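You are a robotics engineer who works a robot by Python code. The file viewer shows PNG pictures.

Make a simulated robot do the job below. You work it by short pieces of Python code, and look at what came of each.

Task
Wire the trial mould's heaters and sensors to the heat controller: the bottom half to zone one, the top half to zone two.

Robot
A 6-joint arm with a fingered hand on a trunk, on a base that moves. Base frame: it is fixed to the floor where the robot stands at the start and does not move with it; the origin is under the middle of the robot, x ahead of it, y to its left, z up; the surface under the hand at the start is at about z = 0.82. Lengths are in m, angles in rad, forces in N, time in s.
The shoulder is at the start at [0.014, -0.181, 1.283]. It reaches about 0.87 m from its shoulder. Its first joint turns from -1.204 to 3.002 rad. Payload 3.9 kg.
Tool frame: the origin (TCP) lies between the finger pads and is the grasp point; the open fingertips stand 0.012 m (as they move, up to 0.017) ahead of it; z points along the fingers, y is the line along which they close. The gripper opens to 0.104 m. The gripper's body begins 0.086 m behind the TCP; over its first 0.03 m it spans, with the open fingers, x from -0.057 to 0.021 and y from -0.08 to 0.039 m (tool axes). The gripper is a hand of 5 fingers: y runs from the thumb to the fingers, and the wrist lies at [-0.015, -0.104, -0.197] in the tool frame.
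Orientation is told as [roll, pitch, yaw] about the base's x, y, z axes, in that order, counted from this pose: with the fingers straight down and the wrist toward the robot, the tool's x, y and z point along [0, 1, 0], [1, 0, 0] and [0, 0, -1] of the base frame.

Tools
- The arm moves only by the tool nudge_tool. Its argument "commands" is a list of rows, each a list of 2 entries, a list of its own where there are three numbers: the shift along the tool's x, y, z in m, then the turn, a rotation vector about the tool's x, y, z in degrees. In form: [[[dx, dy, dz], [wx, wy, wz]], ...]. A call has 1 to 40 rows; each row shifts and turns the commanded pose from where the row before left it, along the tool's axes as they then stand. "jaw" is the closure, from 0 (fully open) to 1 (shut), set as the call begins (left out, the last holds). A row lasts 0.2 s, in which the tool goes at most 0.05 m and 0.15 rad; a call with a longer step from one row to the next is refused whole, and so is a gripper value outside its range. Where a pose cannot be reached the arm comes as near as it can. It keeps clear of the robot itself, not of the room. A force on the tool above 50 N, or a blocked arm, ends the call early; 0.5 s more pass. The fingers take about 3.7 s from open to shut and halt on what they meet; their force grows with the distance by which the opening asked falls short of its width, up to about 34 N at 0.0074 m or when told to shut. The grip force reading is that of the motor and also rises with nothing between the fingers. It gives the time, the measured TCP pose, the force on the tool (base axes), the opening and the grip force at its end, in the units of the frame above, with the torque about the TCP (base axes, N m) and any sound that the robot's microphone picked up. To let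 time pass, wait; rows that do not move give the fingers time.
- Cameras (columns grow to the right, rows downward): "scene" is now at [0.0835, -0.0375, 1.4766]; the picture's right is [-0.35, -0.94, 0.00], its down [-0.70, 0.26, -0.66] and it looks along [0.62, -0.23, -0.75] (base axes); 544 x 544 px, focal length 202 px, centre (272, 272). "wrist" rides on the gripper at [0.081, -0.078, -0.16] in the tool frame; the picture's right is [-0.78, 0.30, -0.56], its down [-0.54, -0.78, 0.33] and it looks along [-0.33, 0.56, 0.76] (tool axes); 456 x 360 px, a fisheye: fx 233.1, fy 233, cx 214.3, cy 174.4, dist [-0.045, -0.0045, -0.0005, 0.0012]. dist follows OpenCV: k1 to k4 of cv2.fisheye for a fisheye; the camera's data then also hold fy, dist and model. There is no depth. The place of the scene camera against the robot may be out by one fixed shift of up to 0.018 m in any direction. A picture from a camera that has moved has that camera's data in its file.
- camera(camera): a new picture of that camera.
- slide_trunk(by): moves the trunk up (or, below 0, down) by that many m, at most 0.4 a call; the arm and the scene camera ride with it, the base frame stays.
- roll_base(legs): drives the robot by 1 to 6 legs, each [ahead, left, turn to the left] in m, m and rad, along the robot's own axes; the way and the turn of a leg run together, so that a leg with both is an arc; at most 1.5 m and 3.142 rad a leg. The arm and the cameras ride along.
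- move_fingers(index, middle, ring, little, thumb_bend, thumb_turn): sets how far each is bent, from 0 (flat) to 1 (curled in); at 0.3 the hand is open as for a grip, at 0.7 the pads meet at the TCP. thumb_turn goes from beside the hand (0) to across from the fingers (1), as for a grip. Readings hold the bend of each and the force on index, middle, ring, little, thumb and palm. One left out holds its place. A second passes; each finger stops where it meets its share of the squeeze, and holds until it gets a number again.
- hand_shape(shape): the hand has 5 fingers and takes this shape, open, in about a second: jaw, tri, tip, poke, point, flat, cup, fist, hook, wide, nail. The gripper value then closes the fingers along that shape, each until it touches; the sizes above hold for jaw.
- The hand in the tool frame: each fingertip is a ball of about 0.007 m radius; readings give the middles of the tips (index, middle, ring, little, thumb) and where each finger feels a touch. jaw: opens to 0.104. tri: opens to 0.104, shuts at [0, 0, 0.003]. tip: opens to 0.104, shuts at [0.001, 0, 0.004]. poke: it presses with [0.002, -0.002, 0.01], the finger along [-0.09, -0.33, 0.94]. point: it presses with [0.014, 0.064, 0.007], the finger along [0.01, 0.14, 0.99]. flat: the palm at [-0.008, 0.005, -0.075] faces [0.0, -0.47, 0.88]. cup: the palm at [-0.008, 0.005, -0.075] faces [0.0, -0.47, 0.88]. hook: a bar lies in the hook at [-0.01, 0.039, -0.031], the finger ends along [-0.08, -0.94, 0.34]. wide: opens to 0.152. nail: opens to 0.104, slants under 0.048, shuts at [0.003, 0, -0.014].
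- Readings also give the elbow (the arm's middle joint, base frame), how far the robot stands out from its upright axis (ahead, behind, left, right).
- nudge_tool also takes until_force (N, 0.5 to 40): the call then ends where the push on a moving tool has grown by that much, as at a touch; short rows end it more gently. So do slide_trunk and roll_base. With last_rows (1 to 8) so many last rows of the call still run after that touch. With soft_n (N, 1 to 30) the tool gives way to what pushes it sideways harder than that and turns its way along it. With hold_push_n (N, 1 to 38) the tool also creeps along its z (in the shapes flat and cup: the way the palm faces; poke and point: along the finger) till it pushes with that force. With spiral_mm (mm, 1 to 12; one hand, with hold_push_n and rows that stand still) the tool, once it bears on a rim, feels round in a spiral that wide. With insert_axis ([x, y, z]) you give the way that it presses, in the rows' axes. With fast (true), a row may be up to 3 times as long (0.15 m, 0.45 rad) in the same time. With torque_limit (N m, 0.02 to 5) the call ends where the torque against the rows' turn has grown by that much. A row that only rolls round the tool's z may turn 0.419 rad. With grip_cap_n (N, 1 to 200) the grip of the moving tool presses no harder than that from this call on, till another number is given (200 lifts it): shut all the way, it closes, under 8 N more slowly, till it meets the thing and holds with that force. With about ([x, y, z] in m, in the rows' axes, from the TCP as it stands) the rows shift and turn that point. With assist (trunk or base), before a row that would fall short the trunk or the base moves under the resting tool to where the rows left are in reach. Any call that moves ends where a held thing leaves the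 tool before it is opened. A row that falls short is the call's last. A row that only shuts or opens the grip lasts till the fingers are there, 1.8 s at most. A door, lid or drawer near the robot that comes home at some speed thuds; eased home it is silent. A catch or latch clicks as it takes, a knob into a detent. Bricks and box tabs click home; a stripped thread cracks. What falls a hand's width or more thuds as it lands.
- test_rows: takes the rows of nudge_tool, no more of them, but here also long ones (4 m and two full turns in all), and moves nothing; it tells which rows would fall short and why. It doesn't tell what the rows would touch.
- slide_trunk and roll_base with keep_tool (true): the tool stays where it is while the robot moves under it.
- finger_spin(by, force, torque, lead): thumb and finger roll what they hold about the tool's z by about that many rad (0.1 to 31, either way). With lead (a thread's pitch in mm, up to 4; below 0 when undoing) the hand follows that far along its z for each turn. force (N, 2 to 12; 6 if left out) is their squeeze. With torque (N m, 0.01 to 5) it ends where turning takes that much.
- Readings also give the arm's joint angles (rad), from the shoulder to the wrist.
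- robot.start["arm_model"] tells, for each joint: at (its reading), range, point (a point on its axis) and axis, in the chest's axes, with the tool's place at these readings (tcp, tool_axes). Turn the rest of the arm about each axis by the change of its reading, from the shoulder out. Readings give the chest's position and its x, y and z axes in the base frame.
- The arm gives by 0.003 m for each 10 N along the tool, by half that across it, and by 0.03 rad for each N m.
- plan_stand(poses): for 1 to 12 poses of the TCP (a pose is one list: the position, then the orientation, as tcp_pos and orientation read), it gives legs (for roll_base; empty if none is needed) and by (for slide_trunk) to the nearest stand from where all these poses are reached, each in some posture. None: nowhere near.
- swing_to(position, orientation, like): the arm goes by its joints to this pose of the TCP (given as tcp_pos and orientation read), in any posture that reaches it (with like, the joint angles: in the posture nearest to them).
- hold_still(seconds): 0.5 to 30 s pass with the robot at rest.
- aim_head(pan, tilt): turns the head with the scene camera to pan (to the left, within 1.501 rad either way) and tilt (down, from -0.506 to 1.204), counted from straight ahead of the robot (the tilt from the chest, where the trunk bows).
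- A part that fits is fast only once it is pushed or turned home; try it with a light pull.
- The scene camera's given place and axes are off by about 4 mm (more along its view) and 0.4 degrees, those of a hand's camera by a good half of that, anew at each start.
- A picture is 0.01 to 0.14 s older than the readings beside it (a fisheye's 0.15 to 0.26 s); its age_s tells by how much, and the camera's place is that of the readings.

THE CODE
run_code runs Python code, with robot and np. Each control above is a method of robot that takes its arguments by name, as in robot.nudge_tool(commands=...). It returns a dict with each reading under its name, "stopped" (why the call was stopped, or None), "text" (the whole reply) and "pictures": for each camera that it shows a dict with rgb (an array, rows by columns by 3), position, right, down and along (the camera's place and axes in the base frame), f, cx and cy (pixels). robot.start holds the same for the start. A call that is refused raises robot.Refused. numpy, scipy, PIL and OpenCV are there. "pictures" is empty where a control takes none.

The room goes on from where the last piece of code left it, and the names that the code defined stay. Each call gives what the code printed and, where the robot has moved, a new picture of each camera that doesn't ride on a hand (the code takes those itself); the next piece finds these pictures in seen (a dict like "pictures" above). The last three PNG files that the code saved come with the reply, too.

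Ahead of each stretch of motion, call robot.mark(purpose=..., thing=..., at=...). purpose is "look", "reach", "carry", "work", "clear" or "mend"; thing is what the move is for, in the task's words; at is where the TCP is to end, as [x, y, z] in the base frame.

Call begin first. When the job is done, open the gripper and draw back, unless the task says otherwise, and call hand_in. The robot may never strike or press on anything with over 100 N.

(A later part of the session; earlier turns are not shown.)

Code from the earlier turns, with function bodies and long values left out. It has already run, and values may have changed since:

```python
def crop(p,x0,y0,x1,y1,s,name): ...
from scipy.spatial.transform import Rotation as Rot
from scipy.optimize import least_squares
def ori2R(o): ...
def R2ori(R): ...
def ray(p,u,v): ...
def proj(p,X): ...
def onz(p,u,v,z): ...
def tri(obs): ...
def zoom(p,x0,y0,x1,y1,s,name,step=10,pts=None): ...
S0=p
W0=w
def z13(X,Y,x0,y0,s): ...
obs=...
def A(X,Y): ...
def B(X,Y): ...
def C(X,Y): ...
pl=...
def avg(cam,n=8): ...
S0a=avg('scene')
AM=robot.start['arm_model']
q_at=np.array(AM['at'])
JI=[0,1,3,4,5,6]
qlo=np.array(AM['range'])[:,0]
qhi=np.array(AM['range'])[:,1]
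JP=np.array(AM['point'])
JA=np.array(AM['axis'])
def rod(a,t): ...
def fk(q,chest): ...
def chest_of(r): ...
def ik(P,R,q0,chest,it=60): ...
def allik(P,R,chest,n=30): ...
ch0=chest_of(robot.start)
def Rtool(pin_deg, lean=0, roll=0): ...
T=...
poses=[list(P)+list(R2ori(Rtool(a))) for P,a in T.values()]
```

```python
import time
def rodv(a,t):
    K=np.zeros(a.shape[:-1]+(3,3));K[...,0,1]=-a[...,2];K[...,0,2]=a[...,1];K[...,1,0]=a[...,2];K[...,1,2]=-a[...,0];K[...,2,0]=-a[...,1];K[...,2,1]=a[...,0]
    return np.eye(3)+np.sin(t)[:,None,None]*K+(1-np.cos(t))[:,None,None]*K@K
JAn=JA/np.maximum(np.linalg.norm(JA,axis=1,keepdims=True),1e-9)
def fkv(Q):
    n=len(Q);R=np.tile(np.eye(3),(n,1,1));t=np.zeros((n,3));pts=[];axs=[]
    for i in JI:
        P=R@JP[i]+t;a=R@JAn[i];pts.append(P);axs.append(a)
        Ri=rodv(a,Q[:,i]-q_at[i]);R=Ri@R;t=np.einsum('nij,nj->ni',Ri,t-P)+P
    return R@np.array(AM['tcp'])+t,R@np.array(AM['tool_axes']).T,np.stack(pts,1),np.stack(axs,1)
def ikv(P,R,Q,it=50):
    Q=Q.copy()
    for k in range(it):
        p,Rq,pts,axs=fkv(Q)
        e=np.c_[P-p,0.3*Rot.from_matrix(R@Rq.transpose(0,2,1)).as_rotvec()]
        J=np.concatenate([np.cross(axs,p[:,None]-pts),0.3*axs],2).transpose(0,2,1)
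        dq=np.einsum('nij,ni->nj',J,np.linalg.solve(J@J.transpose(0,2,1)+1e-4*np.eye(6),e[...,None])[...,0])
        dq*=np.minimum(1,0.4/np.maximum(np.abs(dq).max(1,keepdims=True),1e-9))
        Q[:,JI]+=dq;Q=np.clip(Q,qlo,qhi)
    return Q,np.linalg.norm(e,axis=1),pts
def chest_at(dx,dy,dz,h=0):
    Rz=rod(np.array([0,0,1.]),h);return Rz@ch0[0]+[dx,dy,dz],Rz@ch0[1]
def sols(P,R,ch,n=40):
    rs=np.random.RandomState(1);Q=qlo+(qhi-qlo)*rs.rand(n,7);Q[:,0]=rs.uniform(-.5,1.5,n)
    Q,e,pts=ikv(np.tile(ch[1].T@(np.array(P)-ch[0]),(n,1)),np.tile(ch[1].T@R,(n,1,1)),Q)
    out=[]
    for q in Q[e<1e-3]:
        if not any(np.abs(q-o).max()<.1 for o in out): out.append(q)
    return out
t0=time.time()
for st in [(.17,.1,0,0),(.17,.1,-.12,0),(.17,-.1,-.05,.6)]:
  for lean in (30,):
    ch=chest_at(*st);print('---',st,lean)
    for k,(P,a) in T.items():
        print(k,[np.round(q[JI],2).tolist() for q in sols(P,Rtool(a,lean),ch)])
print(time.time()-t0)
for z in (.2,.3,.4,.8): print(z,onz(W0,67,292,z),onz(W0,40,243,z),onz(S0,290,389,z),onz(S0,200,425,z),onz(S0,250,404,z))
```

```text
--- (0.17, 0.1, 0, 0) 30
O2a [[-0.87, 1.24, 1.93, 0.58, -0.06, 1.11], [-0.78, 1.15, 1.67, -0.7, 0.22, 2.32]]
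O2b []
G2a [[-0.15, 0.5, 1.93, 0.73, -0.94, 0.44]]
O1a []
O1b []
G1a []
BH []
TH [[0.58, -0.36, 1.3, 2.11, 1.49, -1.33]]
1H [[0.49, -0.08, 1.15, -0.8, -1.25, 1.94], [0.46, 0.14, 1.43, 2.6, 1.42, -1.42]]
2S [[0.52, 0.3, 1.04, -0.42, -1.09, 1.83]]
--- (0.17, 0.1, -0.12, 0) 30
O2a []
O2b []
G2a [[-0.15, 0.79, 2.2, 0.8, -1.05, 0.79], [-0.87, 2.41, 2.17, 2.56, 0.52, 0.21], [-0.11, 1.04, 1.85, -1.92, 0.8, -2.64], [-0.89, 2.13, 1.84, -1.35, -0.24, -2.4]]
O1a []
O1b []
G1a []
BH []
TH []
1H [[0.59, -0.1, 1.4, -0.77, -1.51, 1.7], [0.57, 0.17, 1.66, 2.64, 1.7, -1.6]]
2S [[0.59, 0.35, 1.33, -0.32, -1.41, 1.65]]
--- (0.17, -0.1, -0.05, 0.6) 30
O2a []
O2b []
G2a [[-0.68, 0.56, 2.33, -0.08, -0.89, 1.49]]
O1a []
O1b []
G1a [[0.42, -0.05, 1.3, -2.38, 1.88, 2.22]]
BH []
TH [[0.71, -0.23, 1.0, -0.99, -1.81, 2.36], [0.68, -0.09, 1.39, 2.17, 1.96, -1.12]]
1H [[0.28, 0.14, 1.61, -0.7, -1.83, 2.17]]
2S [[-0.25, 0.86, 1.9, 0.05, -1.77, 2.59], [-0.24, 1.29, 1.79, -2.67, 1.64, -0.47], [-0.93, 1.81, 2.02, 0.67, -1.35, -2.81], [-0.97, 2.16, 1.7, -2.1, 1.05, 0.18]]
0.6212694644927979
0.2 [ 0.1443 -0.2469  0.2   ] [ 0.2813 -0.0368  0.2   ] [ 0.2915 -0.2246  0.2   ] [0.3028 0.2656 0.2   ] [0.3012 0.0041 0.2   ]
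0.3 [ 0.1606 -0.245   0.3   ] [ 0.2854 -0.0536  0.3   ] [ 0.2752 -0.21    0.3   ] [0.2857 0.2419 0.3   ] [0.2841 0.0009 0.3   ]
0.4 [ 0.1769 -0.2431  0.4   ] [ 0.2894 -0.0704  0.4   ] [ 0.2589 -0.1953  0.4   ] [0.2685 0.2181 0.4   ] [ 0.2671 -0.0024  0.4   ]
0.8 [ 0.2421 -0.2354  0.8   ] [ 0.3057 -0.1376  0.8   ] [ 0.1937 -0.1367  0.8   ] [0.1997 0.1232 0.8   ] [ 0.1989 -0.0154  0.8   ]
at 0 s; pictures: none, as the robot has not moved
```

```python
print('legs',onz(S0,185,408,0),onz(S0,343,351,0),onz(S0,122,378,.76),onz(S0,398,296,.76))
import itertools
G=np.array(list(itertools.product([0,.08,.14,.2],[-.2,-.1,0,.1,.2,.3,.4],[.05,-.05,-.15],[-.6,-.3,0,.3,.6,.9])))
def margin_map(P,R,ns=10):
    CH=[chest_at(*g) for g in G]
    Pc=np.array([c[1].T@(np.array(P)-c[0]) for c in CH]);Rc=np.array([c[1].T@R for c in CH])
    best=np.full((2,len(G)),-1.)
    for seed in [(0.4,.3,0,1.3,j5,j6,j7) for j5,j6 in [(0,-1.2),(2.4,1.2),(-2.4,1.2)] for j7 in (-2,0,2)]:
        Q,e,pts=ikv(Pc,Rc,np.tile(seed,(len(G),1)).astype(float),30)
        m=np.minimum(Q-qlo,qhi-Q);m[:,3]=np.minimum(Q[:,3]-.35,qhi[3]-Q[:,3]);m=m[:,JI].min(1);m[e>1e-3]=-1
        for b in (0,1):
            s=(Q[:,5]>0)==b;best[b,s]=np.maximum(best[b,s],m[s])
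    return best
T['G2b']=([.56,-.162,.832],82);T['G1b']=([.5,.092,.832],-161);T['BS']=([.79,.083,.85],-3);T['TS']=([.785,-.047,.9],-3);T['1S']=([.768,-.257,.865],-3);T['2H']=([.764,-.335,.865],-3)
MM={k:margin_map(P,Rtool(a,28)) for k,(P,a) in T.items()}
for k in MM: print(k,(MM[k]>.1).sum(1))
def best(keys,b=0,n=4):
    m=np.min([MM[k][b] if b<2 else MM[k].max(0) for k in keys],0);i=np.argsort(-m)[:n];print(keys,b,[(G[j].tolist(),round(m[j],2)) for j in i])
for b in (0,2):
    best(list(T),b);best(['BH','BS','TH','TS','1H','1S','2H','2S'],b);best(['O2a','O2b','G2a','G2b','TH','TS','2H','2S'],b);best(['O1a','O1b','BH','1H'],b);best(['G1a','G1b','BS','1S'],b);best(['O1a','O1b'],b);best(['G1a','G1b'],b)
```

```text
legs [0.4538 0.3882 0.    ] [ 0.4131 -0.7122  0.    ] [0.4181 0.3528 0.76  ] [ 0.3615 -0.7187  0.76  ]
O2a [160 122]
O2b [148 118]
G2a [196 129]
O1a [26 26]
O1b [30 30]
G1a [ 86 107]
BH [95 73]
TH [128  87]
1H [163 108]
2S [133  82]
G2b [188 132]
G1b [ 85 104]
BS [110  88]
TS [139  95]
1S [158  96]
2H [148  88]
['O2a', 'O2b', 'G2a', 'O1a', 'O1b', 'G1a', 'BH', 'TH', '1H', '2S', 'G2b', 'G1b', 'BS', 'TS', '1S', '2H'] 0 [([0.0, -0.2, 0.05, -0.6], np.float64(-1.0)), ([0.0, -0.2, 0.05, -0.3], np.float64(-1.0)), ([0.0, -0.2, 0.05, 0.0], np.float64(-1.0)), ([0.0, -0.2, 0.05, 0.3], np.float64(-1.0))]
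['BH', 'BS', 'TH', 'TS', '1H', '1S', '2H', '2S'] 0 [([0.14, 0.2, 0.05, 0.6], np.float64(0.38)), ([0.2, 0.3, -0.05, 0.3], np.float64(0.28)), ([0.08, 0.2, -0.05, 0.6], np.float64(0.27)), ([0.08, 0.2, -0.15, 0.3], np.float64(0.24))]
['O2a', 'O2b', 'G2a', 'G2b', 'TH', 'TS', '2H', '2S'] 0 [([0.14, -0.1, 0.05, 0.6], np.float64(0.03)), ([0.14, 0.1, 0.05, 0.0], np.float64(0.02)), ([0.08, 0.1, 0.05, 0.3], np.float64(0.01)), ([0.14, -0.2, 0.05, 0.9], np.float64(-0.12))]
['O1a', 'O1b', 'BH', '1H'] 0 [([0.2, 0.2, 0.05, 0.6], np.float64(0.24)), ([0.2, 0.1, -0.05, 0.6], np.float64(0.23)), ([0.14, 0.3, 0.05, 0.6], np.float64(0.22)), ([0.14, 0.4, 0.05, 0.6], np.float64(0.2))]
['G1a', 'G1b', 'BS', '1S'] 0 [([0.14, 0.3, 0.05, 0.6], np.float64(0.49)), ([0.08, 0.3, -0.05, 0.6], np.float64(0.41)), ([0.2, 0.4, -0.05, 0.3], np.float64(0.34)), ([0.08, 0.3, 0.05, 0.9], np.float64(0.34))]
['O1a', 'O1b'] 0 [([0.08, 0.0, -0.05, 0.9], np.float64(0.5)), ([0.08, 0.1, 0.05, 0.9], np.float64(0.41)), ([0.2, 0.0, 0.05, 0.9], np.float64(0.34)), ([0.2, 0.2, 0.05, 0.6], np.float64(0.34))]
['G1a', 'G1b'] 0 [([0.08, 0.2, 0.05, 0.9], np.float64(0.64)), ([0.14, 0.1, 0.05, 0.9], np.float64(0.62)), ([0.2, 0.3, 0.05, 0.6], np.float64(0.56)), ([0.08, 0.1, -0.05, 0.9], np.float64(0.56))]
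['O2a', 'O2b', 'G2a', 'O1a', 'O1b', 'G1a', 'BH', 'TH', '1H', '2S', 'G2b', 'G1b', 'BS', 'TS', '1S', '2H'] 2 [([0.0, -0.2, 0.05, -0.6], np.float64(-1.0)), ([0.0, -0.2, 0.05, -0.3], np.float64(-1.0)), ([0.0, -0.2, 0.05, 0.0], np.float64(-1.0)), ([0.0, -0.2, 0.05, 0.3], np.float64(-1.0))]
['BH', 'BS', 'TH', 'TS', '1H', '1S', '2H', '2S'] 2 [([0.14, 0.2, 0.05, 0.6], np.float64(0.38)), ([0.14, 0.1, 0.05, 0.6], np.float64(0.37)), ([0.2, 0.2, 0.05, 0.3], np.float64(0.31)), ([0.14, 0.2, -0.05, 0.3], np.float64(0.31))]
['O2a', 'O2b', 'G2a', 'G2b', 'TH', 'TS', '2H', '2S'] 2 [([0.2, 0.2, 0.05, 0.0], np.float64(0.27)), ([0.14, 0.1, 0.05, 0.0], np.float64(0.11)), ([0.14, 0.0, 0.05, 0.3], np.float64(0.08)), ([0.08, 0.1, 0.05, 0.3], np.float64(0.07))]
['O1a', 'O1b', 'BH', '1H'] 2 [([0.14, 0.1, 0.05, 0.9], np.float64(0.35)), ([0.08, 0.2, 0.05, 0.9], np.float64(0.32)), ([0.2, 0.3, 0.05, 0.6], np.float64(0.29)), ([0.08, 0.1, 0.05, 0.9], np.float64(0.29))]
['G1a', 'G1b', 'BS', '1S'] 2 [([0.14, 0.3, 0.05, 0.6], np.float64(0.49)), ([0.08, 0.1, 0.05, 0.9], np.float64(0.44)), ([0.2, 0.4, 0.05, 0.6], np.float64(0.41)), ([0.08, 0.3, -0.05, 0.6], np.float64(0.41))]
['O1a', 'O1b'] 2 [([0.08, 0.0, -0.05, 0.9], np.float64(0.5)), ([0.08, 0.1, 0.05, 0.9], np.float64(0.41)), ([0.14, 0.1, 0.05, 0.9], np.float64(0.41)), ([0.2, 0.0, 0.05, 0.9], np.float64(0.39))]
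['G1a', 'G1b'] 2 [([0.2, 0.1, 0.05, 0.9], np.float64(0.68)), ([0.08, 0.2, 0.05, 0.9], np.float64(0.64)), ([0.14, 0.1, 0.05, 0.9], np.float64(0.63)), ([0.14, 0.1, -0.05, 0.9], np.float64(0.59))]
at 0 s; pictures: none, as the robot has not moved
```

```python
from scipy.spatial.transform import Slerp
def seq_eval(keys,G,seeds,lean=28,n=8):
    CH=[chest_at(*g) for g in G];cp=np.array([c[0] for c in CH]);cR=np.array([c[1] for c in CH]);res=[]
    for seed in seeds:
        Q=np.tile(seed,(len(G),1)).astype(float);m=np.full(len(G),9.);sv=np.full(len(G),9.);dmin=np.full(len(G),9.);tr=np.zeros(len(G));first=True;QQ=[]
        for k0,k1 in zip(keys[:-1],keys[1:]):
            (P0,a0),(P1,a1)=T[k0],T[k1]
            for s in np.linspace(0,1,n+1)[0 if first else 1:]:
                P=np.array(P0)*(1-s)+np.array(P1)*s+np.array([-.03,0,.07])*np.sin(np.pi*s);R=Rtool(a0*(1-s)+a1*s,lean)
                Qn,e,pts=ikv(np.einsum('nji,nj->ni',cR,P-cp),cR.transpose(0,2,1)@R,Q,30 if first else 7)
                if not first: tr+=np.abs(Qn-Q).max(1)
                else: QQ.append(Qn)
                Q=Qn;first=False
                mm=np.minimum(Q-qlo,qhi-Q);mm[:,3]=np.minimum(Q[:,3]-.3,qhi[3]-Q[:,3]);mm=mm[:,JI].min(1);mm[e>2e-3]=-1;m=np.minimum(m,mm)
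                sv=np.minimum(sv,np.abs(Q[:,5]));dmin=np.minimum(dmin,np.hypot(*pts[:,4,:2].T))
            QQ.append(Q)
        for i in range(len(G)): res.append((min(m[i],sv[i]),m[i],sv[i],dmin[i],tr[i],G[i],np.array([q[i] for q in QQ])))
    res.sort(key=lambda r:-r[0]);return res
G2=np.array(list(itertools.product([.04,.09,.14,.19],np.arange(-.2,.41,.075),[.06,0,-.08],[-.45,-.3,-.15,0,.15,.3,.45,.6,.75,.9,1.1])))
seeds=[(0.2,.3,0,1.6,0,-1.1,.3),(0.2,.5,0,1.6,-2.4,1.1,-2.6),(0.2,.3,0,1.6,2.4,1.1,2.6)]
t0=time.time()
for keys in (['G2a','2S','G2b','TS','O2a','2H','O2b','TH'],['G2a','2S','G2b','TS']):
    res=seq_eval(keys,G2,seeds,n=6)
    for r in res[:5]: print(np.round(r[:5],2),r[5])
    print(res[0][6][:,JI].round(2))
print(time.time()-t0)
```

```text
[ 0.06  0.06  0.22  0.3  16.05] [ 0.14 -0.05  0.06  0.45]
[-0.01 -0.01  0.35  0.39 18.29] [0.14 0.1  0.06 0.  ]
[-0.25 -0.25  0.46  0.23 14.03] [ 0.14 -0.2   0.06  0.9 ]
[-1.   -1.    0.74  0.36 24.48] [ 0.04 -0.2   0.06 -0.45]
[-1.   -1.    0.72  0.36 21.89] [ 0.04 -0.2   0.06 -0.3 ]
[[-0.42  0.37  1.91  0.14 -0.68  0.99]
 [ 0.12  0.49  1.29 -0.31 -1.34  2.26]
 [-0.52  0.31  1.99  0.09 -0.66  0.98]
 [ 0.66 -0.16  0.76 -0.91 -1.5   2.45]
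 [-1.    0.83  1.8  -1.08 -0.22  2.65]
 [ 0.2   0.37  1.28 -0.43 -1.39  2.25]
 [-1.07  0.77  1.85 -1.21 -0.26  2.73]
 [ 0.83 -0.23  0.45 -0.94 -1.47  2.61]]
[0.37 0.37 0.5  0.43 6.52] [0.09  0.025 0.06  0.45 ]
[0.34 0.34 0.56 0.4  5.99] [ 0.09 -0.05  0.06  0.6 ]
[0.32 0.32 0.63 0.33 5.14] [ 0.14  -0.125  0.06   0.75 ]
[0.3  0.3  0.4  0.42 7.46] [0.14 0.1  0.06 0.3 ]
[0.26 0.26 0.84 0.4  5.69] [ 0.09 -0.05  0.    0.45]
[[-0.41  0.65  1.76  0.37 -0.53  1.05]
 [ 0.3   0.59  0.94 -0.23 -1.11  2.19]
 [-0.53  0.63  1.85  0.26 -0.5   1.14]
 [ 0.72  0.    0.67 -0.8  -1.4   2.39]]
8.325288534164429
at 0 s; pictures: none, as the robot has not moved
```

```python
seeds=[(0.5,.2,0,1.,j5,j6,j7) for j5,j6 in [(0,-1.5),(2.4,1.5),(-2.4,1.5)] for j7 in (-2,1)]
G3=np.array(list(itertools.product([.04,.11,.18],np.arange(0,.41,.1),[.06,-.04],[.15,.3,.45,.6,.75,.9,1.1])))
for keys in (['G1a','1S','G1b','BS','O1b','1H','O1a','BH'],['G1a','1S','G1b','BS'],['O1b','1H','O1a','BH']):
  for wrap in (0,360):
    for k in ('G1a','G1b'): T[k]=(T[k][0],-161+wrap)
    for k in ('O1a','O1b'): T[k]=(T[k][0],-122+wrap)
    res=seq_eval(keys,G3,seeds,n=8);print(keys,wrap)
    for r in res[:3]: print(np.round(r[:5],2),r[5])
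    if res[0][0]>0: print(res[0][6][:,JI].round(2))
```

```text
['G1a', '1S', 'G1b', 'BS', 'O1b', '1H', 'O1a', 'BH'] 0
[-1.   -1.    0.76  0.58 20.68] [0.04 0.   0.06 0.15]
[-1.   -1.    0.43  0.17 23.85] [0.04 0.   0.06 0.3 ]
[-1.   -1.    0.57  0.33 23.79] [0.04 0.   0.06 0.45]
['G1a', '1S', 'G1b', 'BS', 'O1b', '1H', 'O1a', 'BH'] 360
[-1.   -1.    0.08  0.21 33.99] [0.04 0.   0.06 0.15]
[-1.   -1.    0.26  0.26 37.76] [0.04 0.   0.06 0.3 ]
[-1.   -1.    0.78  0.51 32.  ] [0.04 0.   0.06 0.45]
['G1a', '1S', 'G1b', 'BS'] 0
[-1.   -1.    0.76  0.58 10.27] [0.04 0.   0.06 0.15]
[-1.   -1.    0.43  0.17 15.34] [0.04 0.   0.06 0.3 ]
[-1.   -1.    0.57  0.33 14.57] [0.04 0.   0.06 0.45]
['G1a', '1S', 'G1b', 'BS'] 360
[ 0.11  0.11  0.55  0.37 11.28] [0.18 0.   0.06 0.6 ]
[ 0.11  0.11  0.55  0.37 11.28] [0.18 0.   0.06 0.6 ]
[-0.26 -0.26  0.34  0.44 12.54] [0.11 0.1  0.06 0.45]
[[ 0.15 -0.09  1.61  0.71 -1.9  -0.93]
 [-0.08  0.49  1.55 -0.3  -1.55  2.43]
 [ 0.12  0.03  1.65  0.83 -1.9  -0.92]
 [ 0.66 -0.16  0.6  -0.9  -1.51  2.68]]
['O1b', '1H', 'O1a', 'BH'] 0
[-1.   -1.    0.83  0.58  7.6 ] [0.04 0.   0.06 0.15]
[-1.   -1.    0.84  0.2  14.18] [0.04 0.   0.06 0.3 ]
[-1.   -1.    0.98  0.6   6.78] [0.04 0.   0.06 0.45]
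['O1b', '1H', 'O1a', 'BH'] 360
[-1.   -1.    0.34  0.38 20.99] [0.04 0.   0.06 0.15]
[-1.   -1.    0.17  0.39 18.53] [0.04 0.   0.06 0.3 ]
[-1.   -1.    0.78  0.53 14.62] [0.04 0.   0.06 0.45]
at 0 s; pictures: none, as the robot has not moved
```

```python
G=np.array(list(itertools.product([.03,.07,.11,.15,.19],np.arange(-.15,.41,.05),[.06,0],np.arange(-.15,1.1,.15))))
CH=[chest_at(*g) for g in G];cpG=np.array([c[0] for c in CH]);cRG=np.array([c[1] for c in CH])
def mmap(P,R):
    Pc=np.einsum('nji,nj->ni',cRG,np.array(P)-cpG);Rc=cRG.transpose(0,2,1)@R;best=np.full(len(G),-1.);QB=np.zeros((len(G),7))
    for j7 in (-1.5,1.5):
        Q,e,pts=ikv(Pc,Rc,np.tile((0.3,.3,0,1.3,0,-1.2,j7),(len(G),1)).astype(float),22)
        m=np.minimum(Q-qlo,qhi-Q);m[:,3]=np.minimum(Q[:,3]-.35,qhi[3]-Q[:,3]);m=np.minimum(m[:,JI].min(1),-Q[:,5]-.1);m[e>1e-3]=-1
        s=m>best;best[s]=m[s];QB[s]=Q[s]
    return best,QB
M={}
for k,(P,a) in T.items():
    for lean in (22,30):
        for roll in ((0,25) if k in('TH','BH') else (0,)): M[k,lean,roll]=mmap(P,Rtool(a,lean,roll))
def best(keys,lean,roll,n=4):
    ks=[(k,lean,roll if k in('TH','BH') else 0) for k in keys]
    m=np.min([M[k][0] for k in ks],0);i=np.argsort(-m)[:n];print(keys,lean,roll,[(G[j].round(2).tolist(),float(round(m[j],2))) for j in i])
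    return np.array([M[k][1][i[0]][JI] for k in ks]).round(2)
for lean in (22,30):
  for roll in (0,25):
    best(['G2a','2S','G2b','TS','O2a','2H','O2b','TH'],lean,roll);best(['O2a','2H','O2b','TH'],lean,roll);best(['G2a','2S','G2b','TS','O2a','2H'],lean,roll)
    x=best(['G1a','1S','G1b','BS','O1b','1H','O1a','BH'],lean,roll)
  print(x)
```

```text
['G2a', '2S', 'G2b', 'TS', 'O2a', '2H', 'O2b', 'TH'] 22 0 [([0.15, -0.05, 0.06, 0.45], 0.09), ([0.15, 0.0, 0.06, 0.3], 0.08), ([0.19, -0.1, 0.06, 0.45], 0.08), ([0.15, -0.1, 0.06, 0.6], 0.06)]
['O2a', '2H', 'O2b', 'TH'] 22 0 [([0.15, -0.05, 0.06, 0.45], 0.09), ([0.15, 0.0, 0.06, 0.3], 0.08), ([0.19, -0.1, 0.06, 0.45], 0.08), ([0.15, -0.1, 0.06, 0.6], 0.06)]
['G2a', '2S', 'G2b', 'TS', 'O2a', '2H'] 22 0 [([0.15, 0.0, 0.06, 0.3], 0.19), ([0.19, -0.15, 0.06, 0.6], 0.19), ([0.15, -0.15, 0.0, 0.6], 0.18), ([0.15, -0.1, 0.0, 0.45], 0.17)]
['G1a', '1S', 'G1b', 'BS', 'O1b', '1H', 'O1a', 'BH'] 22 0 [([0.11, 0.2, 0.06, 0.75], 0.39), ([0.15, 0.3, 0.06, 0.6], 0.39), ([0.11, 0.15, 0.06, 0.75], 0.37), ([0.15, 0.25, 0.06, 0.6], 0.36)]
['G2a', '2S', 'G2b', 'TS', 'O2a', '2H', 'O2b', 'TH'] 22 25 [([0.15, 0.0, 0.06, 0.3], 0.15), ([0.15, -0.1, 0.06, 0.45], 0.14), ([0.15, 0.05, 0.06, 0.15], 0.14), ([0.15, -0.15, 0.0, 0.6], 0.13)]
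['O2a', '2H', 'O2b', 'TH'] 22 25 [([0.11, 0.0, 0.06, 0.3], 0.23), ([0.11, -0.1, 0.0, 0.45], 0.22), ([0.15, -0.15, 0.06, 0.6], 0.21), ([0.11, -0.05, 0.06, 0.45], 0.19)]
['G2a', '2S', 'G2b', 'TS', 'O2a', '2H'] 22 25 [([0.15, 0.0, 0.06, 0.3], 0.19), ([0.19, -0.15, 0.06, 0.6], 0.19), ([0.15, -0.15, 0.0, 0.6], 0.18), ([0.15, -0.1, 0.0, 0.45], 0.17)]
['G1a', '1S', 'G1b', 'BS', 'O1b', '1H', 'O1a', 'BH'] 22 25 [([0.11, 0.15, 0.06, 0.75], 0.41), ([0.07, 0.15, 0.0, 0.75], 0.4), ([0.11, 0.2, 0.06, 0.75], 0.39), ([0.15, 0.3, 0.06, 0.6], 0.39)]
[[-0.19  0.65  1.81  1.37 -1.49 -0.91]
 [-0.38  1.02  1.27  0.35 -1.21  2.57]
 [-0.24  0.78  1.76  1.5  -1.42 -0.99]
 [ 0.46  0.28  0.92 -0.47 -1.55  2.41]
 [-0.61  1.12  1.75  1.63 -1.49 -1.72]
 [-0.25  0.91  1.33  0.23 -1.36  2.53]
 [-0.5   1.09  1.59  1.62 -1.59 -1.82]
 [ 0.37  0.33  1.18 -0.07 -1.47  2.47]]
['G2a', '2S', 'G2b', 'TS', 'O2a', '2H', 'O2b', 'TH'] 30 0 [([0.19, -0.15, 0.06, 0.6], 0.08), ([0.15, -0.15, 0.0, 0.6], 0.06), ([0.19, -0.1, 0.06, 0.45], 0.06), ([0.15, -0.1, 0.0, 0.45], 0.04)]
['O2a', '2H', 'O2b', 'TH'] 30 0 [([0.19, 0.25, 0.06, 0.0], 0.16), ([0.19, -0.15, 0.06, 0.6], 0.08), ([0.15, 0.15, 0.06, 0.0], 0.08), ([0.15, -0.15, 0.0, 0.6], 0.06)]
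['G2a', '2S', 'G2b', 'TS', 'O2a', '2H'] 30 0 [([0.15, -0.15, 0.06, 0.6], 0.23), ([0.11, -0.1, 0.0, 0.45], 0.2), ([0.11, -0.15, 0.0, 0.6], 0.18), ([0.19, 0.2, 0.06, 0.0], 0.17)]
['G1a', '1S', 'G1b', 'BS', 'O1b', '1H', 'O1a', 'BH'] 30 0 [([0.11, 0.3, 0.06, 0.75], 0.27), ([0.11, 0.25, 0.06, 0.75], 0.23), ([0.11, 0.2, 0.06, 0.75], 0.21), ([0.15, 0.35, 0.06, 0.6], 0.21)]
['G2a', '2S', 'G2b', 'TS', 'O2a', '2H', 'O2b', 'TH'] 30 25 [([0.15, -0.15, 0.06, 0.6], 0.17), ([0.15, -0.1, 0.06, 0.45], 0.15), ([0.11, -0.1, 0.0, 0.45], 0.14), ([0.11, -0.15, 0.0, 0.6], 0.14)]
['O2a', '2H', 'O2b', 'TH'] 30 25 [([0.11, -0.15, 0.06, 0.6], 0.25), ([0.11, -0.1, 0.06, 0.45], 0.2), ([0.07, -0.1, 0.06, 0.6], 0.19), ([0.07, -0.15, 0.0, 0.6], 0.17)]
['G2a', '2S', 'G2b', 'TS', 'O2a', '2H'] 30 25 [([0.15, -0.15, 0.06, 0.6], 0.23), ([0.11, -0.1, 0.0, 0.45], 0.2), ([0.11, -0.15, 0.0, 0.6], 0.18), ([0.19, 0.2, 0.06, 0.0], 0.17)]
['G1a', '1S', 'G1b', 'BS', 'O1b', '1H', 'O1a', 'BH'] 30 25 [([0.11, 0.3, 0.06, 0.75], 0.27), ([0.11, 0.25, 0.06, 0.75], 0.23), ([0.11, 0.2, 0.06, 0.75], 0.21), ([0.15, 0.35, 0.06, 0.6], 0.21)]
[[-0.45  1.03  1.62  1.84 -1.35 -1.2 ]
 [-0.48  1.04  0.85  0.38 -0.69  2.59]
 [-0.46  1.08  1.51  1.91 -1.38 -1.32]
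 [ 0.09  0.55  1.21 -0.25 -1.43  2.52]
 [-0.74  1.19  1.41  1.7  -1.51 -2.03]
 [-0.55  1.07  1.08  0.33 -0.86  2.73]
 [-0.52  1.1   1.19  1.55 -1.69 -2.15]
 [-0.01  0.65  1.41  0.17 -1.29  2.66]]
at 0 s; pictures: none, as the robot has not moved
```

```python
for st in [(.135,-.07,.05,.45),(.12,-.07,.05,.45),(.12,-.09,.05,.5)]:
    ch=chest_at(*st);print(st)
    for k in ['G2a','2S','G2b','TS','O2a','2H','O2b','TH']:
        P,a=T[k];q,e=ik(np.array(P),Rtool(a,26,25 if k=='TH' else 0),[0,.3,0,1.4,-.3,-1,1.5],ch);print(k,q[JI].round(2),round(e,4))
zoom(S0a,60,270,440,460,3,'a.png',20)
```

```text
(0.135, -0.07, 0.05, 0.45)
G2a [-0.36  0.29  1.94  0.09 -0.8   0.94] 0.0
2S [ 0.18  0.46  1.3  -0.32 -1.41  2.21] 0.0
G2b [-0.46  0.23  2.02  0.04 -0.78  0.91] 0.0
TS [ 0.75 -0.17  0.65 -0.9  -1.52  2.46] 0.0
O2a [-0.94  0.65  1.99 -0.39 -0.36  1.76] 0.0001
2H [ 0.25  0.33  1.27 -0.45 -1.45  2.2 ] 0.0
O2b [-1.01  0.56  2.02 -0.55 -0.34  1.83] 0.0
TH [ 0.67 -0.18  0.94 -0.55 -1.45  2.43] 0.0001
(0.12, -0.07, 0.05, 0.45)
G2a [-0.32  0.3   1.91  0.11 -0.8   0.93] 0.0
2S [ 0.23  0.45  1.22 -0.33 -1.38  2.19] 0.0
G2b [-0.42  0.25  1.99  0.06 -0.79  0.91] 0.0
TS [ 0.82 -0.16  0.52 -0.88 -1.48  2.5 ] 0.0
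O2a [-0.9   0.66  1.99 -0.31 -0.38  1.69] 0.0001
2H [ 0.31  0.33  1.19 -0.45 -1.42  2.2 ] 0.0
O2b [-0.98  0.57  2.02 -0.46 -0.37  1.75] 0.0002
TH [ 0.72 -0.16  0.85 -0.54 -1.42  2.45] 0.0002
(0.12, -0.09, 0.05, 0.5)
G2a [-0.34  0.29  1.92  0.05 -0.8   1.  ] 0.0
2S [ 0.19  0.47  1.27 -0.31 -1.43  2.24] 0.0
G2b [-0.43  0.22  2.   -0.   -0.79  0.97] 0.0
TS [ 0.83 -0.14  0.51 -0.86 -1.5   2.53] 0.0
O2a [-0.91  0.61  2.   -0.36 -0.41  1.72] 0.0
2H [ 0.27  0.35  1.23 -0.43 -1.47  2.23] 0.0
O2b [-0.98  0.5   2.05 -0.48 -0.4   1.73] 0.0001
TH [ 0.73 -0.14  0.85 -0.53 -1.43  2.49] 0.0002
at 0 s; pictures: a.png
```

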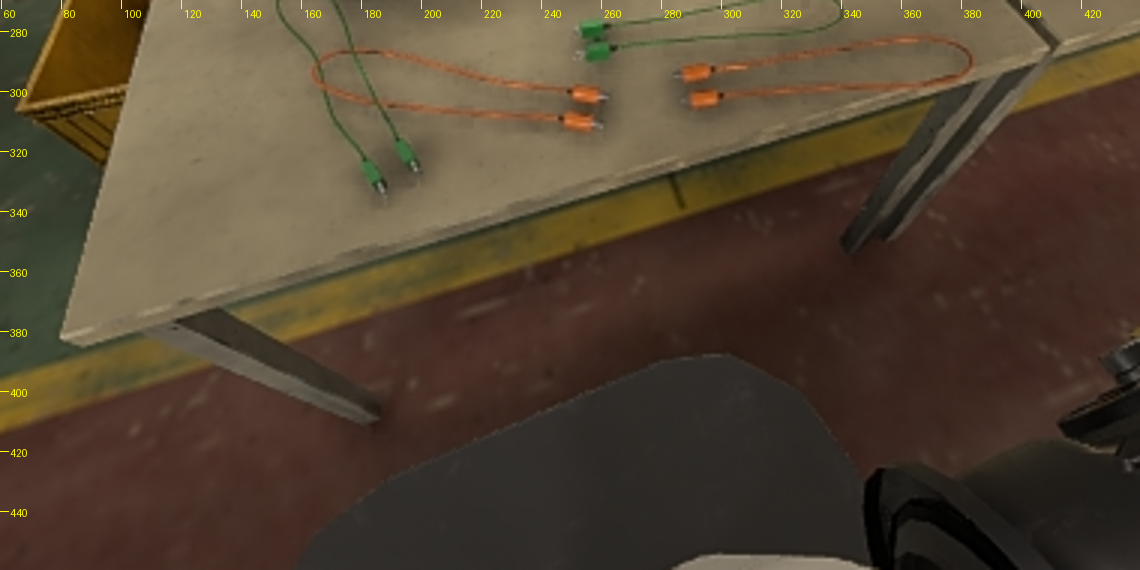

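```python
LOG=[];PICS={}
cur=robot.start
def rep(r,full=False):
    global cur
    cur=r;LOG.append({k:v for k,v in r.items() if k!='pictures'})
    if full: print(r['text'])
    else:
        base={'stopped','text','t','tcp_pos','orientation','force','ft_torque','gripper_width','grip_force','shape','bend','finger forces','fingertips','joint angles','elbow','trunk travel left (down, up)','robot x, y, heading','stands out','chest position','chest axes','head pan, tilt','pictures'}
        print('t',r['t'],'stop',r['stopped'],'P',r['tcp_pos'],'o',r['orientation'],'F',r['force'],'M',r.get('ft_torque'),'w',r['gripper_width'],'g',r['grip_force'],'ff',r['finger forces'],'q',r['joint angles'],{k:v for k,v in r.items() if k not in base})
    return r
def leg_to(x,y,h):
    x0,y0,h0=cur['robot x, y, heading'];th=h-h0;a=-h0-th/2
    d=np.array([[np.cos(a),-np.sin(a)],[np.sin(a),np.cos(a)]])@[x-x0,y-y0]/np.sinc(th/2/np.pi)
    return [float(d[0]),float(d[1]),float(th)]
def snap(name,cam='wrist',n=4):
    q=avg(cam,n);q['P']=np.array(cur['tcp_pos']);q['R']=ori2R(cur['orientation']);q['tips']=np.array(cur['fingertips']);q['cam']=cam;PICS[name]=q;return q
snap('s0','scene');snap('w0')
robot.mark(purpose='reach',thing='green sensor lead, first plug',at=[0.60,-0.168,0.83])
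rep(robot.roll_base(legs=[leg_to(.14,-.06,.45)]),True)
s=snap('s1','scene');w=snap('w1')
zoom(w,0,0,456,360,2.5,'a.png',20)
```

```text
t: 1.9
tcp_pos: [0.6382, -0.1597, 1.1621]
orientation: [0.003, -0.001, 0.448]
force: [0.8, -0.3, 0.2]
ft_torque: [-0.01, 0.0, -0.04]
gripper_width: 0.1038
grip_force: 0.0
shape: jaw
bend: [0.3, 0.3, 0.3, 0.3, 0.3, 0.97]
finger forces: [0.0, 0.0, 0.0, 0.0, 0.1, 0.0]
fingertips: [[0.0057, 0.0579, 0.0034], [-0.0111, 0.0592, 0.004], [-0.0279, 0.059, 0.0003], [-0.0429, 0.0573, -0.0187], [-0.0007, -0.0596, 0.002]]
joint angles: [-0.026, 2.126, 0.0, 2.056, -1.473, 0.723, -2.499]
elbow: [0.3901, -0.4551, 1.4539]
trunk travel left (down, up): [-0.386, 0.071]
robot x, y, heading: [0.1431, -0.0608, 0.446]
stands out: [0.479, 0.321, 0.285, 0.545]
chest position: [0.1201, -0.0764, 1.2829]
chest axes: [[0.9013, 0.4329, -0.0131], [-0.433, 0.9014, 0.0027], [0.013, 0.0033, 0.9999]]
head pan, tilt: [-0.356, 0.831]
at 2 s; pictures: scene, a.png
```

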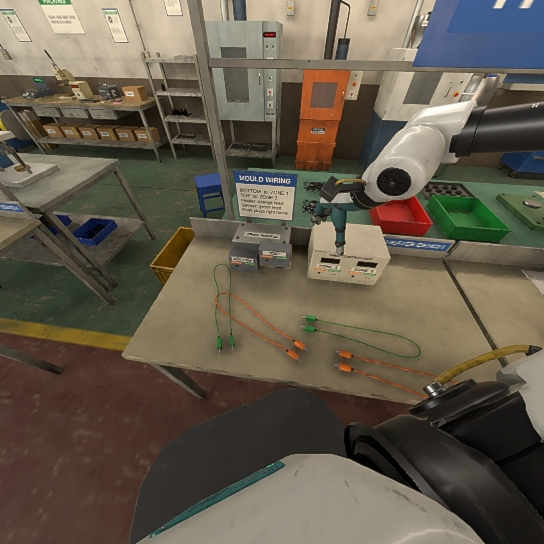

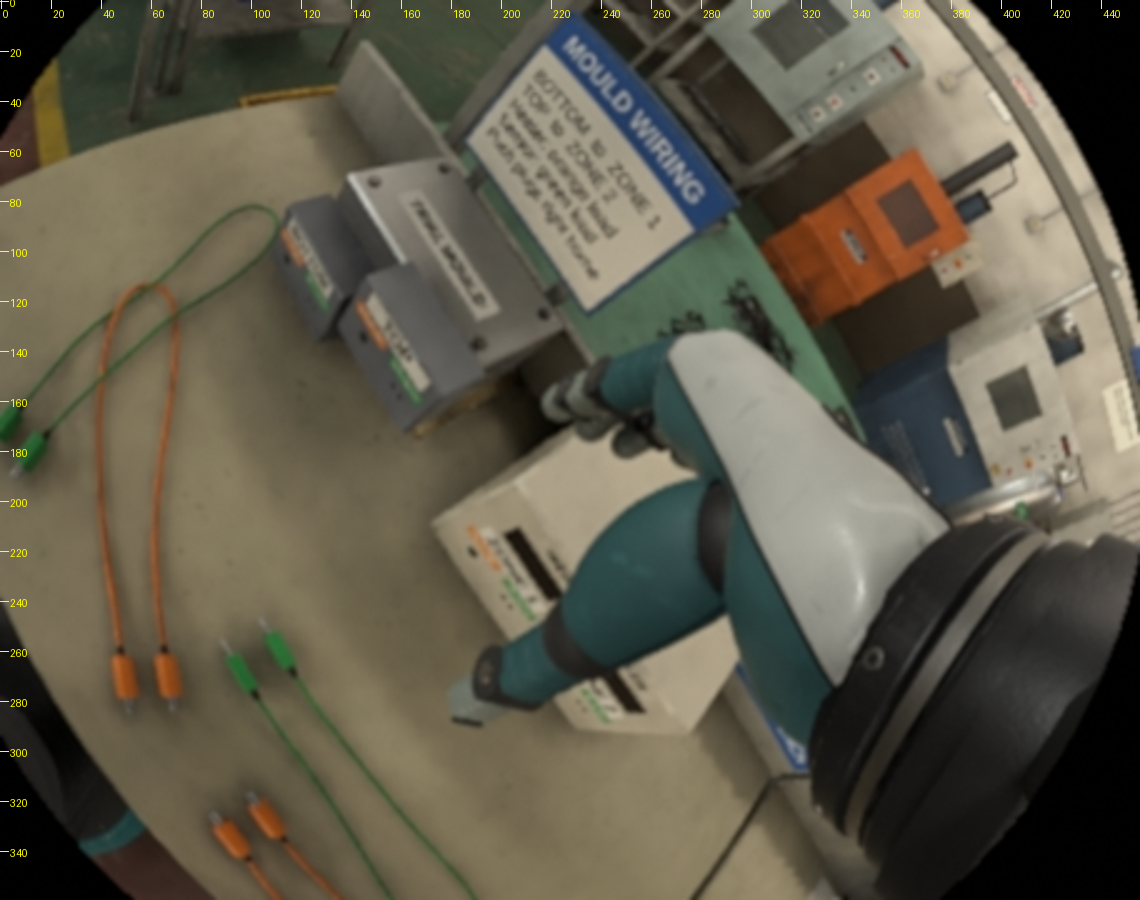

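```python
zoom(PICS['w1'],105,85,265,295,5,'a.png')
zoom(PICS['w1'],35,240,135,350,10,'b.png')
zoom(PICS['s1'],220,215,395,295,7,'c.png')
```

```text
at 2 s; pictures: a.png, b.png, c.png
```

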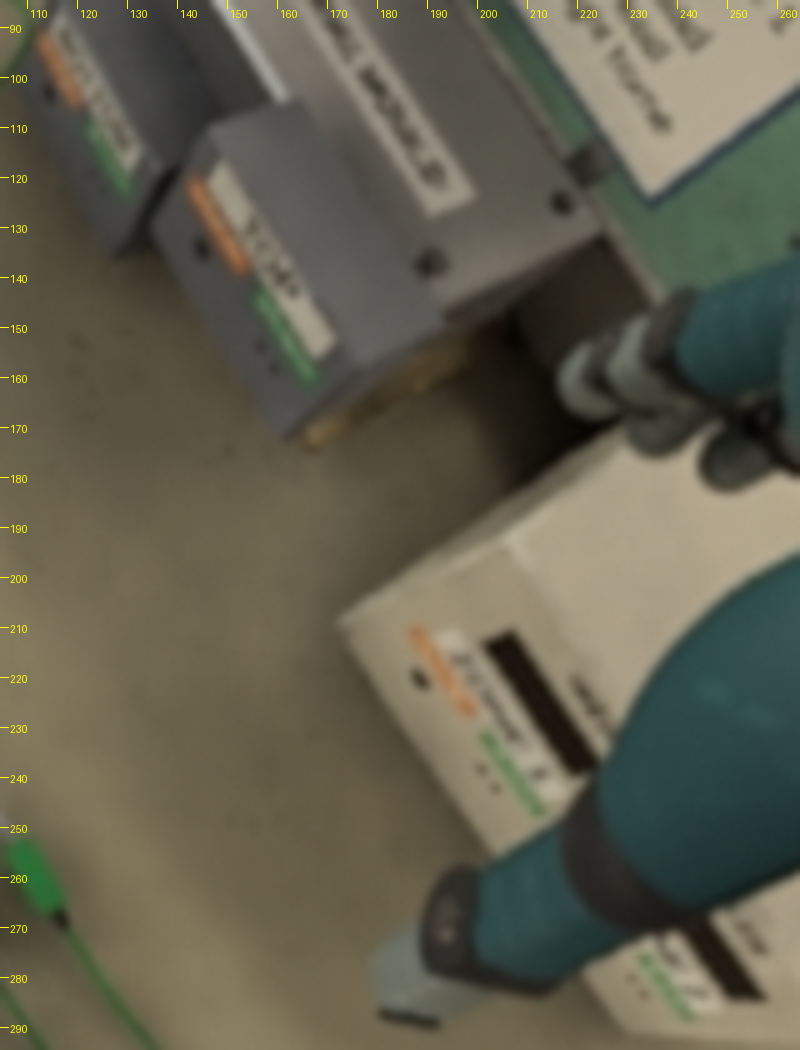

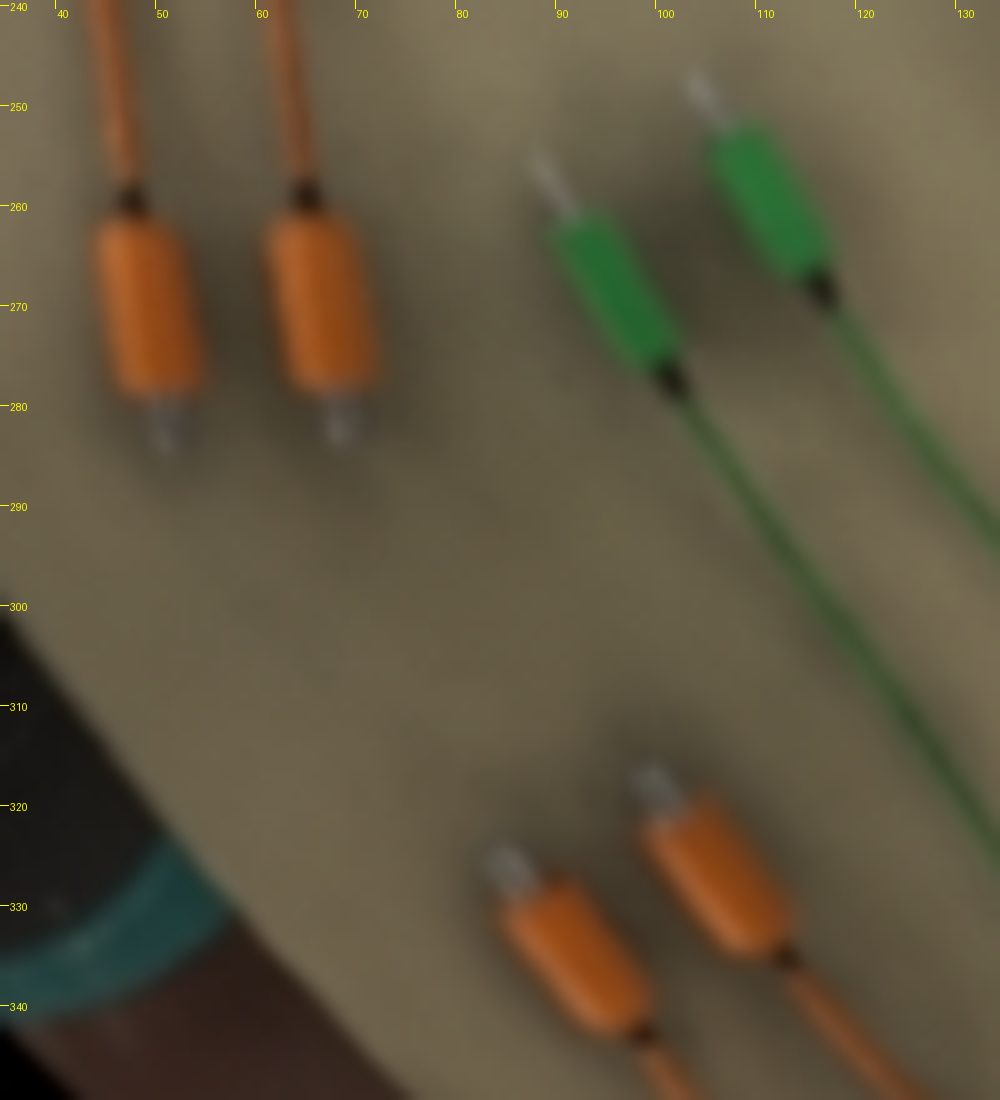

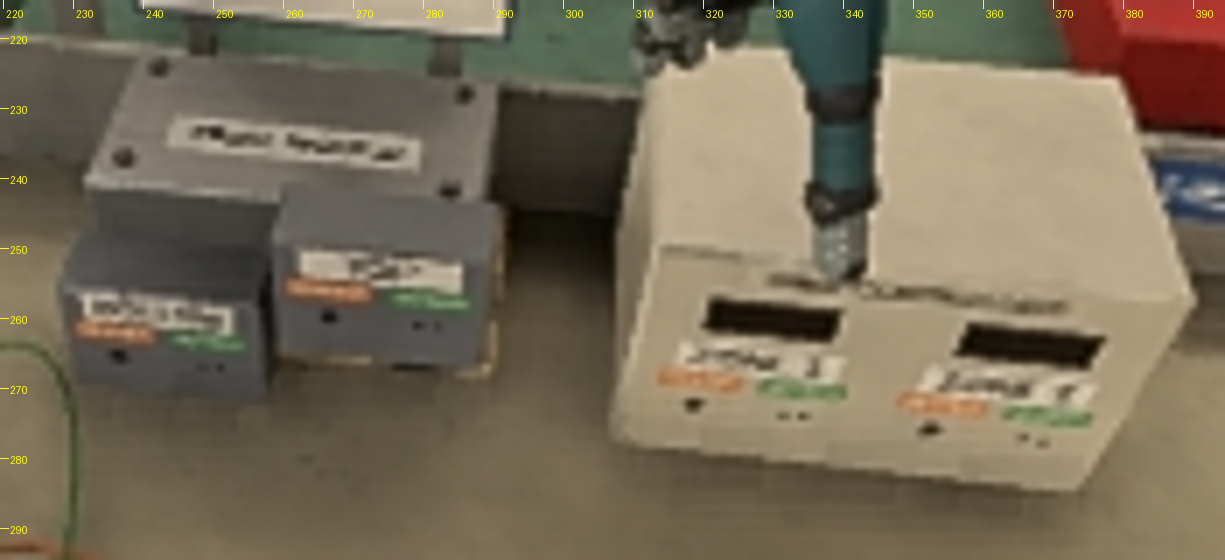

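```python
def blob(p,u,v,r=3,two=None):
    g=p['rgb'].astype(float).mean(2);u0,v0=int(round(u)),int(round(v))
    ys,xs=np.mgrid[v0-r-3:v0+r+4,u0-r-3:u0+r+4]
    ok=(ys>=0)&(xs>=0)&(ys<g.shape[0])&(xs<g.shape[1]);ys=ys[ok];xs=xs[ok]
    m=np.hypot(xs-u,ys-v)<=r+.3;xs=xs[m];ys=ys[m];z=g[ys,xs]
    def f(a): return a[0]+a[5]*(xs-u)+a[6]*(ys-v)-a[1]*np.exp(-((xs-a[2])**2+(ys-a[3])**2)/(2*a[4]**2))-z
    a=least_squares(lambda a:np.r_[f(a),a[5]*4,a[6]*4],[z.max(),np.ptp(z),u,v,1.1,0,0]).x
    return (a[2],a[3]) if np.hypot(a[2]-u,a[3]-v)<1.2 else (u,v)
OBS=[] # pic,name,u,v,sigma
def add(pic,x0,y0,s,d,ref=(),sig=.4,r=2):
    global OBS
    for k,(X,Y) in d.items():
        u,v=z13(X,Y,x0,y0,s);sg=sig
        if k in ref or k[-1]=='H' or k.startswith('bolt'): u,v=blob(PICS[pic],u,v,r);sg=.25
        OBS=[o for o in OBS if o[:2]!=(pic,k)]+[(pic,k,u,v,sg)]
add('s0',155,205,13,{'BH':(260,720),'BS':(440,683),'TH':(618,521),'TS':(793,488),'boltRB':(718,114),'boltLB':(150,207),'boltLF':(146,365)})
add('s0',230,190,13,{'1H':(283,686),'1S':(434,656),'2H':(638,614),'2S':(785,585),'cBL':(190,795),'cBR':(872,652),'cTL':(136,428),'cTR':(912,285)})
add('s0',140,255,8,{'rO1a':(878,364),'rO1b':(855,436),'rG2a':(978,189),'rG2b':(995,249),'rG1a':(332,543),'rG1b':(420,491)})
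add('s0',240,255,8,{'rO2a':(460,305),'rO2b':(482,376)})
add('w0',60,0,5,{'BH':(104,202),'BS':(162,243),'TH':(266,233),'TS':(338,283),'1H':(522,484),'1S':(602,544),'2H':(709,627),'2S':(784,687),'cBL':(447,487),'cBR':(793,757),'cTL':(556,305),'cTR':(969,633),'boltRB':(521,138),'boltRF':(442,186),'boltLF':(216,44)})
add('w0',0,90,7,{'rO1a':(528,467),'rO1b':(424,516),'rG2a':(838,410),'rG2b':(766,488),'rG1a':(51,126),'rG1b':(130,148),'rO2a':(940,858),'rO2b':(871,954)})
add('w1',105,85,5,{'BH':(49,93),'TH':(202,249),'TS':(268,357),'1H':(420,679),'1S':(489,778),'2S':(638,987),'cBL':(337,623),'cTL':(510,543),'boltRB':(562,203),'boltRF':(430,264)})
add('w1',35,240,10,{'rO1a':(307,197),'rO1b':(132,201),'rG2a':(822,290),'rG2b':(671,380),'rO2a':(784,957),'rO2b':(643,1034)})
add('w1',0,0,2.5,{'boltLF':(374,182),'boltLB':(444,169)})
add('s1',220,215,7,{'BH':(119,356),'BS':(211,367),'TH':(329,316),'TS':(428,326),'1H':(694,405),'1S':(793,416),'2H':(930,430),'2S':(1033,440),'cBL':(611,441),'cBR':(1080,491),'cTL':(660,247),'cTR':(1196,300),'boltRB':(464,95),'boltLB':(160,68),'boltLF':(124,158)})
def corr(p,c):
    Rc=np.c_[p['right'],p['down'],p['along']];U,_,Vt=np.linalg.svd(Rc);Rc=U@Vt
    q=dict(p);q['position']=p['position']+Rc@c[3:6];R2=Rc@Rot.from_rotvec(c[:3]).as_matrix();q['right'],q['down'],q['along']=R2.T;return q
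CAL={'scene':np.zeros(6),'wrist':np.zeros(6)};PT={};PC={}
def bundle(verbose=True,extra=None):
    names=sorted({o[1] for o in OBS if sum(x[1]==o[1] for x in OBS)>1});pics=sorted({o[0] for o in OBS})
    X0=[PT[n] if n in PT else tri([(PICS[o[0]],o[2],o[3]) for o in OBS if o[1]==n])[0] for n in names]
    by={p:[o for o in OBS if o[0]==p and o[1] in names] for p in pics}
    def f(x,show=False):
        cs={'scene':x[:6],'wrist':x[6:12]};pc=x[12:12+6*len(pics)].reshape(-1,6);X=x[12+6*len(pics):].reshape(-1,3);D=dict(zip(names,X))
        r=[x[:3]/.007,x[3:6]/.009,x[6:9]/.004,x[9:12]/.003,(pc[:,:3]/.001).ravel(),(pc[:,3:]/.0006).ravel()]
        for p,c in zip(pics,pc):
            if not by[p]: continue
            q=corr(PICS[p],cs[PICS[p]['cam']]+c);e=proj(q,np.array([D[o[1]] for o in by[p]]))-np.array([o[2:4] for o in by[p]])
            r.append((e/np.array([o[4] for o in by[p]])[:,None]).ravel())
            if show: print(p,'rms',np.sqrt((e**2).mean()).round(2),(c*1000).round(1),[(o[1],ee.round(1).tolist()) for o,ee in zip(by[p],e) if np.abs(ee).max()>.8])
        r.append(np.array([D['1H'][2]-D['2H'][2],D['1S'][2]-D['1H'][2],D['2S'][2]-D['2H'][2],D['BS'][2]-D['BH'][2],D['TS'][2]-D['TH'][2]])/.0002)
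        r.append((D['1S']-D['1H']-D['2S']+D['2H'])/.0002)
        a=D['2H']-D['1H'];b=D['1S']-D['1H'];r.append([(a[0]*b[1]-a[1]*b[0])/.13/.0001])
        r.append((D['BS']-D['BH']-D['TS']+D['TH'])/.0002)
        if extra: r.append(extra(D))
        return np.concatenate(r)
    x=least_squares(f,np.r_[CAL['scene'],CAL['wrist'],np.zeros(6*len(pics)),np.ravel(X0)],loss='soft_l1',f_scale=2.,x_scale=.001).x
    CAL['scene']=x[:6];CAL['wrist']=x[6:12];PT.update(zip(names,x[12+6*len(pics):].reshape(-1,3)));PC.update(zip(pics,x[12:12+6*len(pics)].reshape(-1,6)))
    if verbose:
        f(x,True);print(CAL)
        for n in names: print(n,PT[n])
bundle()
```

```text
s0 rms 0.18 [-0.1 -1.  -0.3 -0.4 -0.1  0.2] []
s1 rms 0.15 [-0.   1.   0.2  0.4  0.1 -0.2] []
w0 rms 0.25 [ 0.8 -0.3 -0.8  0.3  0.1 -1. ] [('cTL', [1.1, -0.2])]
w1 rms 0.18 [-0.4  0.3  0.9 -0.3 -0.1  0.8] []
{'scene': array([-0.0048, -0.0014, -0.0017,  0.0062,  0.0023,  0.0061]), 'wrist': array([ 0.007 ,  0.0004,  0.0016, -0.0002,  0.0022, -0.0019])}
1H [ 0.7812 -0.2019  0.8672]
1S [ 0.7784 -0.2571  0.8672]
2H [ 0.7746 -0.3328  0.8672]
2S [ 0.7718 -0.3881  0.8672]
BH [0.7974 0.1345 0.8557]
BS [0.7946 0.0781 0.8557]
TH [0.7928 0.0073 0.9059]
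TS [ 0.79   -0.0491  0.9059]
boltLB [0.9595 0.1303 0.9476]
boltLF [0.8689 0.134  0.947 ]
boltRB [ 0.948  -0.0593  0.9485]
boltRF [ 0.8539 -0.0561  0.9507]
cBL [ 0.7882 -0.163   0.8215]
cBR [ 0.7623 -0.4221  0.8353]
cTL [ 0.7817 -0.1647  0.9823]
cTR [ 0.7685 -0.4253  0.9836]
rG1a [0.4976 0.1336 0.8348]
rG1b [0.5111 0.0961 0.8345]
rG2a [ 0.5892 -0.1873  0.8364]
rG2b [ 0.55   -0.1823  0.8372]
rO1a [ 0.5094 -0.1103  0.8326]
rO1b [ 0.4752 -0.0904  0.8326]
rO2a [ 0.4772 -0.2917  0.8325]
rO2b [ 0.4384 -0.2858  0.8311]
at 2 s; pictures: none, as the robot has not moved
```

```python
LEAN=28
ch=chest_of(cur)
T.update({k:((PT[k]-[.02,0,0]).tolist(),-2.9) for k in ['1H','1S','2H','2S','BH','BS','TH','TS']})
for k in ['G2a','2S','G2b','TS']:
    P,a=T[k];q,e=ik(np.array(P),Rtool(a,LEAN),[0,.3,0,1.4,-.3,-1,1.5],ch);print(k,q[JI].round(2),round(e,4))
Ph=np.array([.597,-.175,.91]);Rh=Rtool(81.5,LEAN)
qh,e=ik(Ph,Rh,[0,.3,0,1.4,-.3,-1,1.5],ch);print(qh,e)
q0=np.array(cur['joint angles'])
print('fk err',fk(q0,ch)[0]-cur['tcp_pos'])
for s in np.linspace(0,1,11):
    p,R,pts,_=fk(q0*(1-s)+qh*s,ch);print(round(s,1),p.round(3),(p+R@[.081,-.078,-.16]).round(3),pts[4].round(3),pts[2].round(3))
```

```text
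G2a [-0.44  0.42  2.11  0.14 -0.86  1.07] 0.0
2S [ 0.09  0.54  1.53 -0.24 -1.55  2.21] 0.0
G2b [-0.54  0.35  2.19  0.08 -0.85  1.03] 0.0
TS [ 0.63 -0.21  1.02 -0.96 -1.66  2.28] 0.0001
[-0.523   0.7255  0.      2.3228  0.1736 -0.9634  1.3594] 2.1436656259643334e-05
fk err [-0.0014  0.0026  0.0036]
0.0 [ 0.637 -0.157  1.166] [ 0.531 -0.117  1.325] [ 0.549 -0.215  1.363] [ 0.387 -0.456  1.457]
0.1 [ 0.61  -0.085  1.168] [ 0.56  -0.114  1.354] [ 0.549 -0.218  1.336] [ 0.401 -0.473  1.414]
0.2 [ 0.605 -0.038  1.198] [ 0.602 -0.146  1.361] [ 0.548 -0.222  1.311] [ 0.408 -0.487  1.369]
0.3 [ 0.624 -0.025  1.231] [ 0.64  -0.195  1.327] [ 0.547 -0.228  1.286] [ 0.408 -0.498  1.322]
0.4 [ 0.66  -0.043  1.246] [ 0.651 -0.238  1.256] [ 0.545 -0.234  1.26 ] [ 0.402 -0.504  1.275]
0.5 [ 0.697 -0.08   1.229] [ 0.629 -0.255  1.173] [ 0.542 -0.242  1.232] [ 0.388 -0.507  1.229]
0.6 [ 0.719 -0.122  1.18 ] [ 0.582 -0.242  1.108] [ 0.536 -0.249  1.203] [ 0.368 -0.506  1.186]
0.7 [ 0.719 -0.157  1.11 ] [ 0.533 -0.209  1.077] [ 0.528 -0.256  1.172] [ 0.341 -0.501  1.146]
0.8 [ 0.694 -0.177  1.035] [ 0.503 -0.175  1.079] [ 0.515 -0.261  1.141] [ 0.31  -0.491  1.111]
0.9 [ 0.651 -0.182  0.967] [ 0.502 -0.159  1.091] [ 0.499 -0.264  1.108] [ 0.275 -0.478  1.08 ]
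1.0 [ 0.597 -0.175  0.91 ] [ 0.519 -0.167  1.089] [ 0.478 -0.264  1.077] [ 0.237 -0.46   1.056]
at 2 s; pictures: none, as the robot has not moved
```

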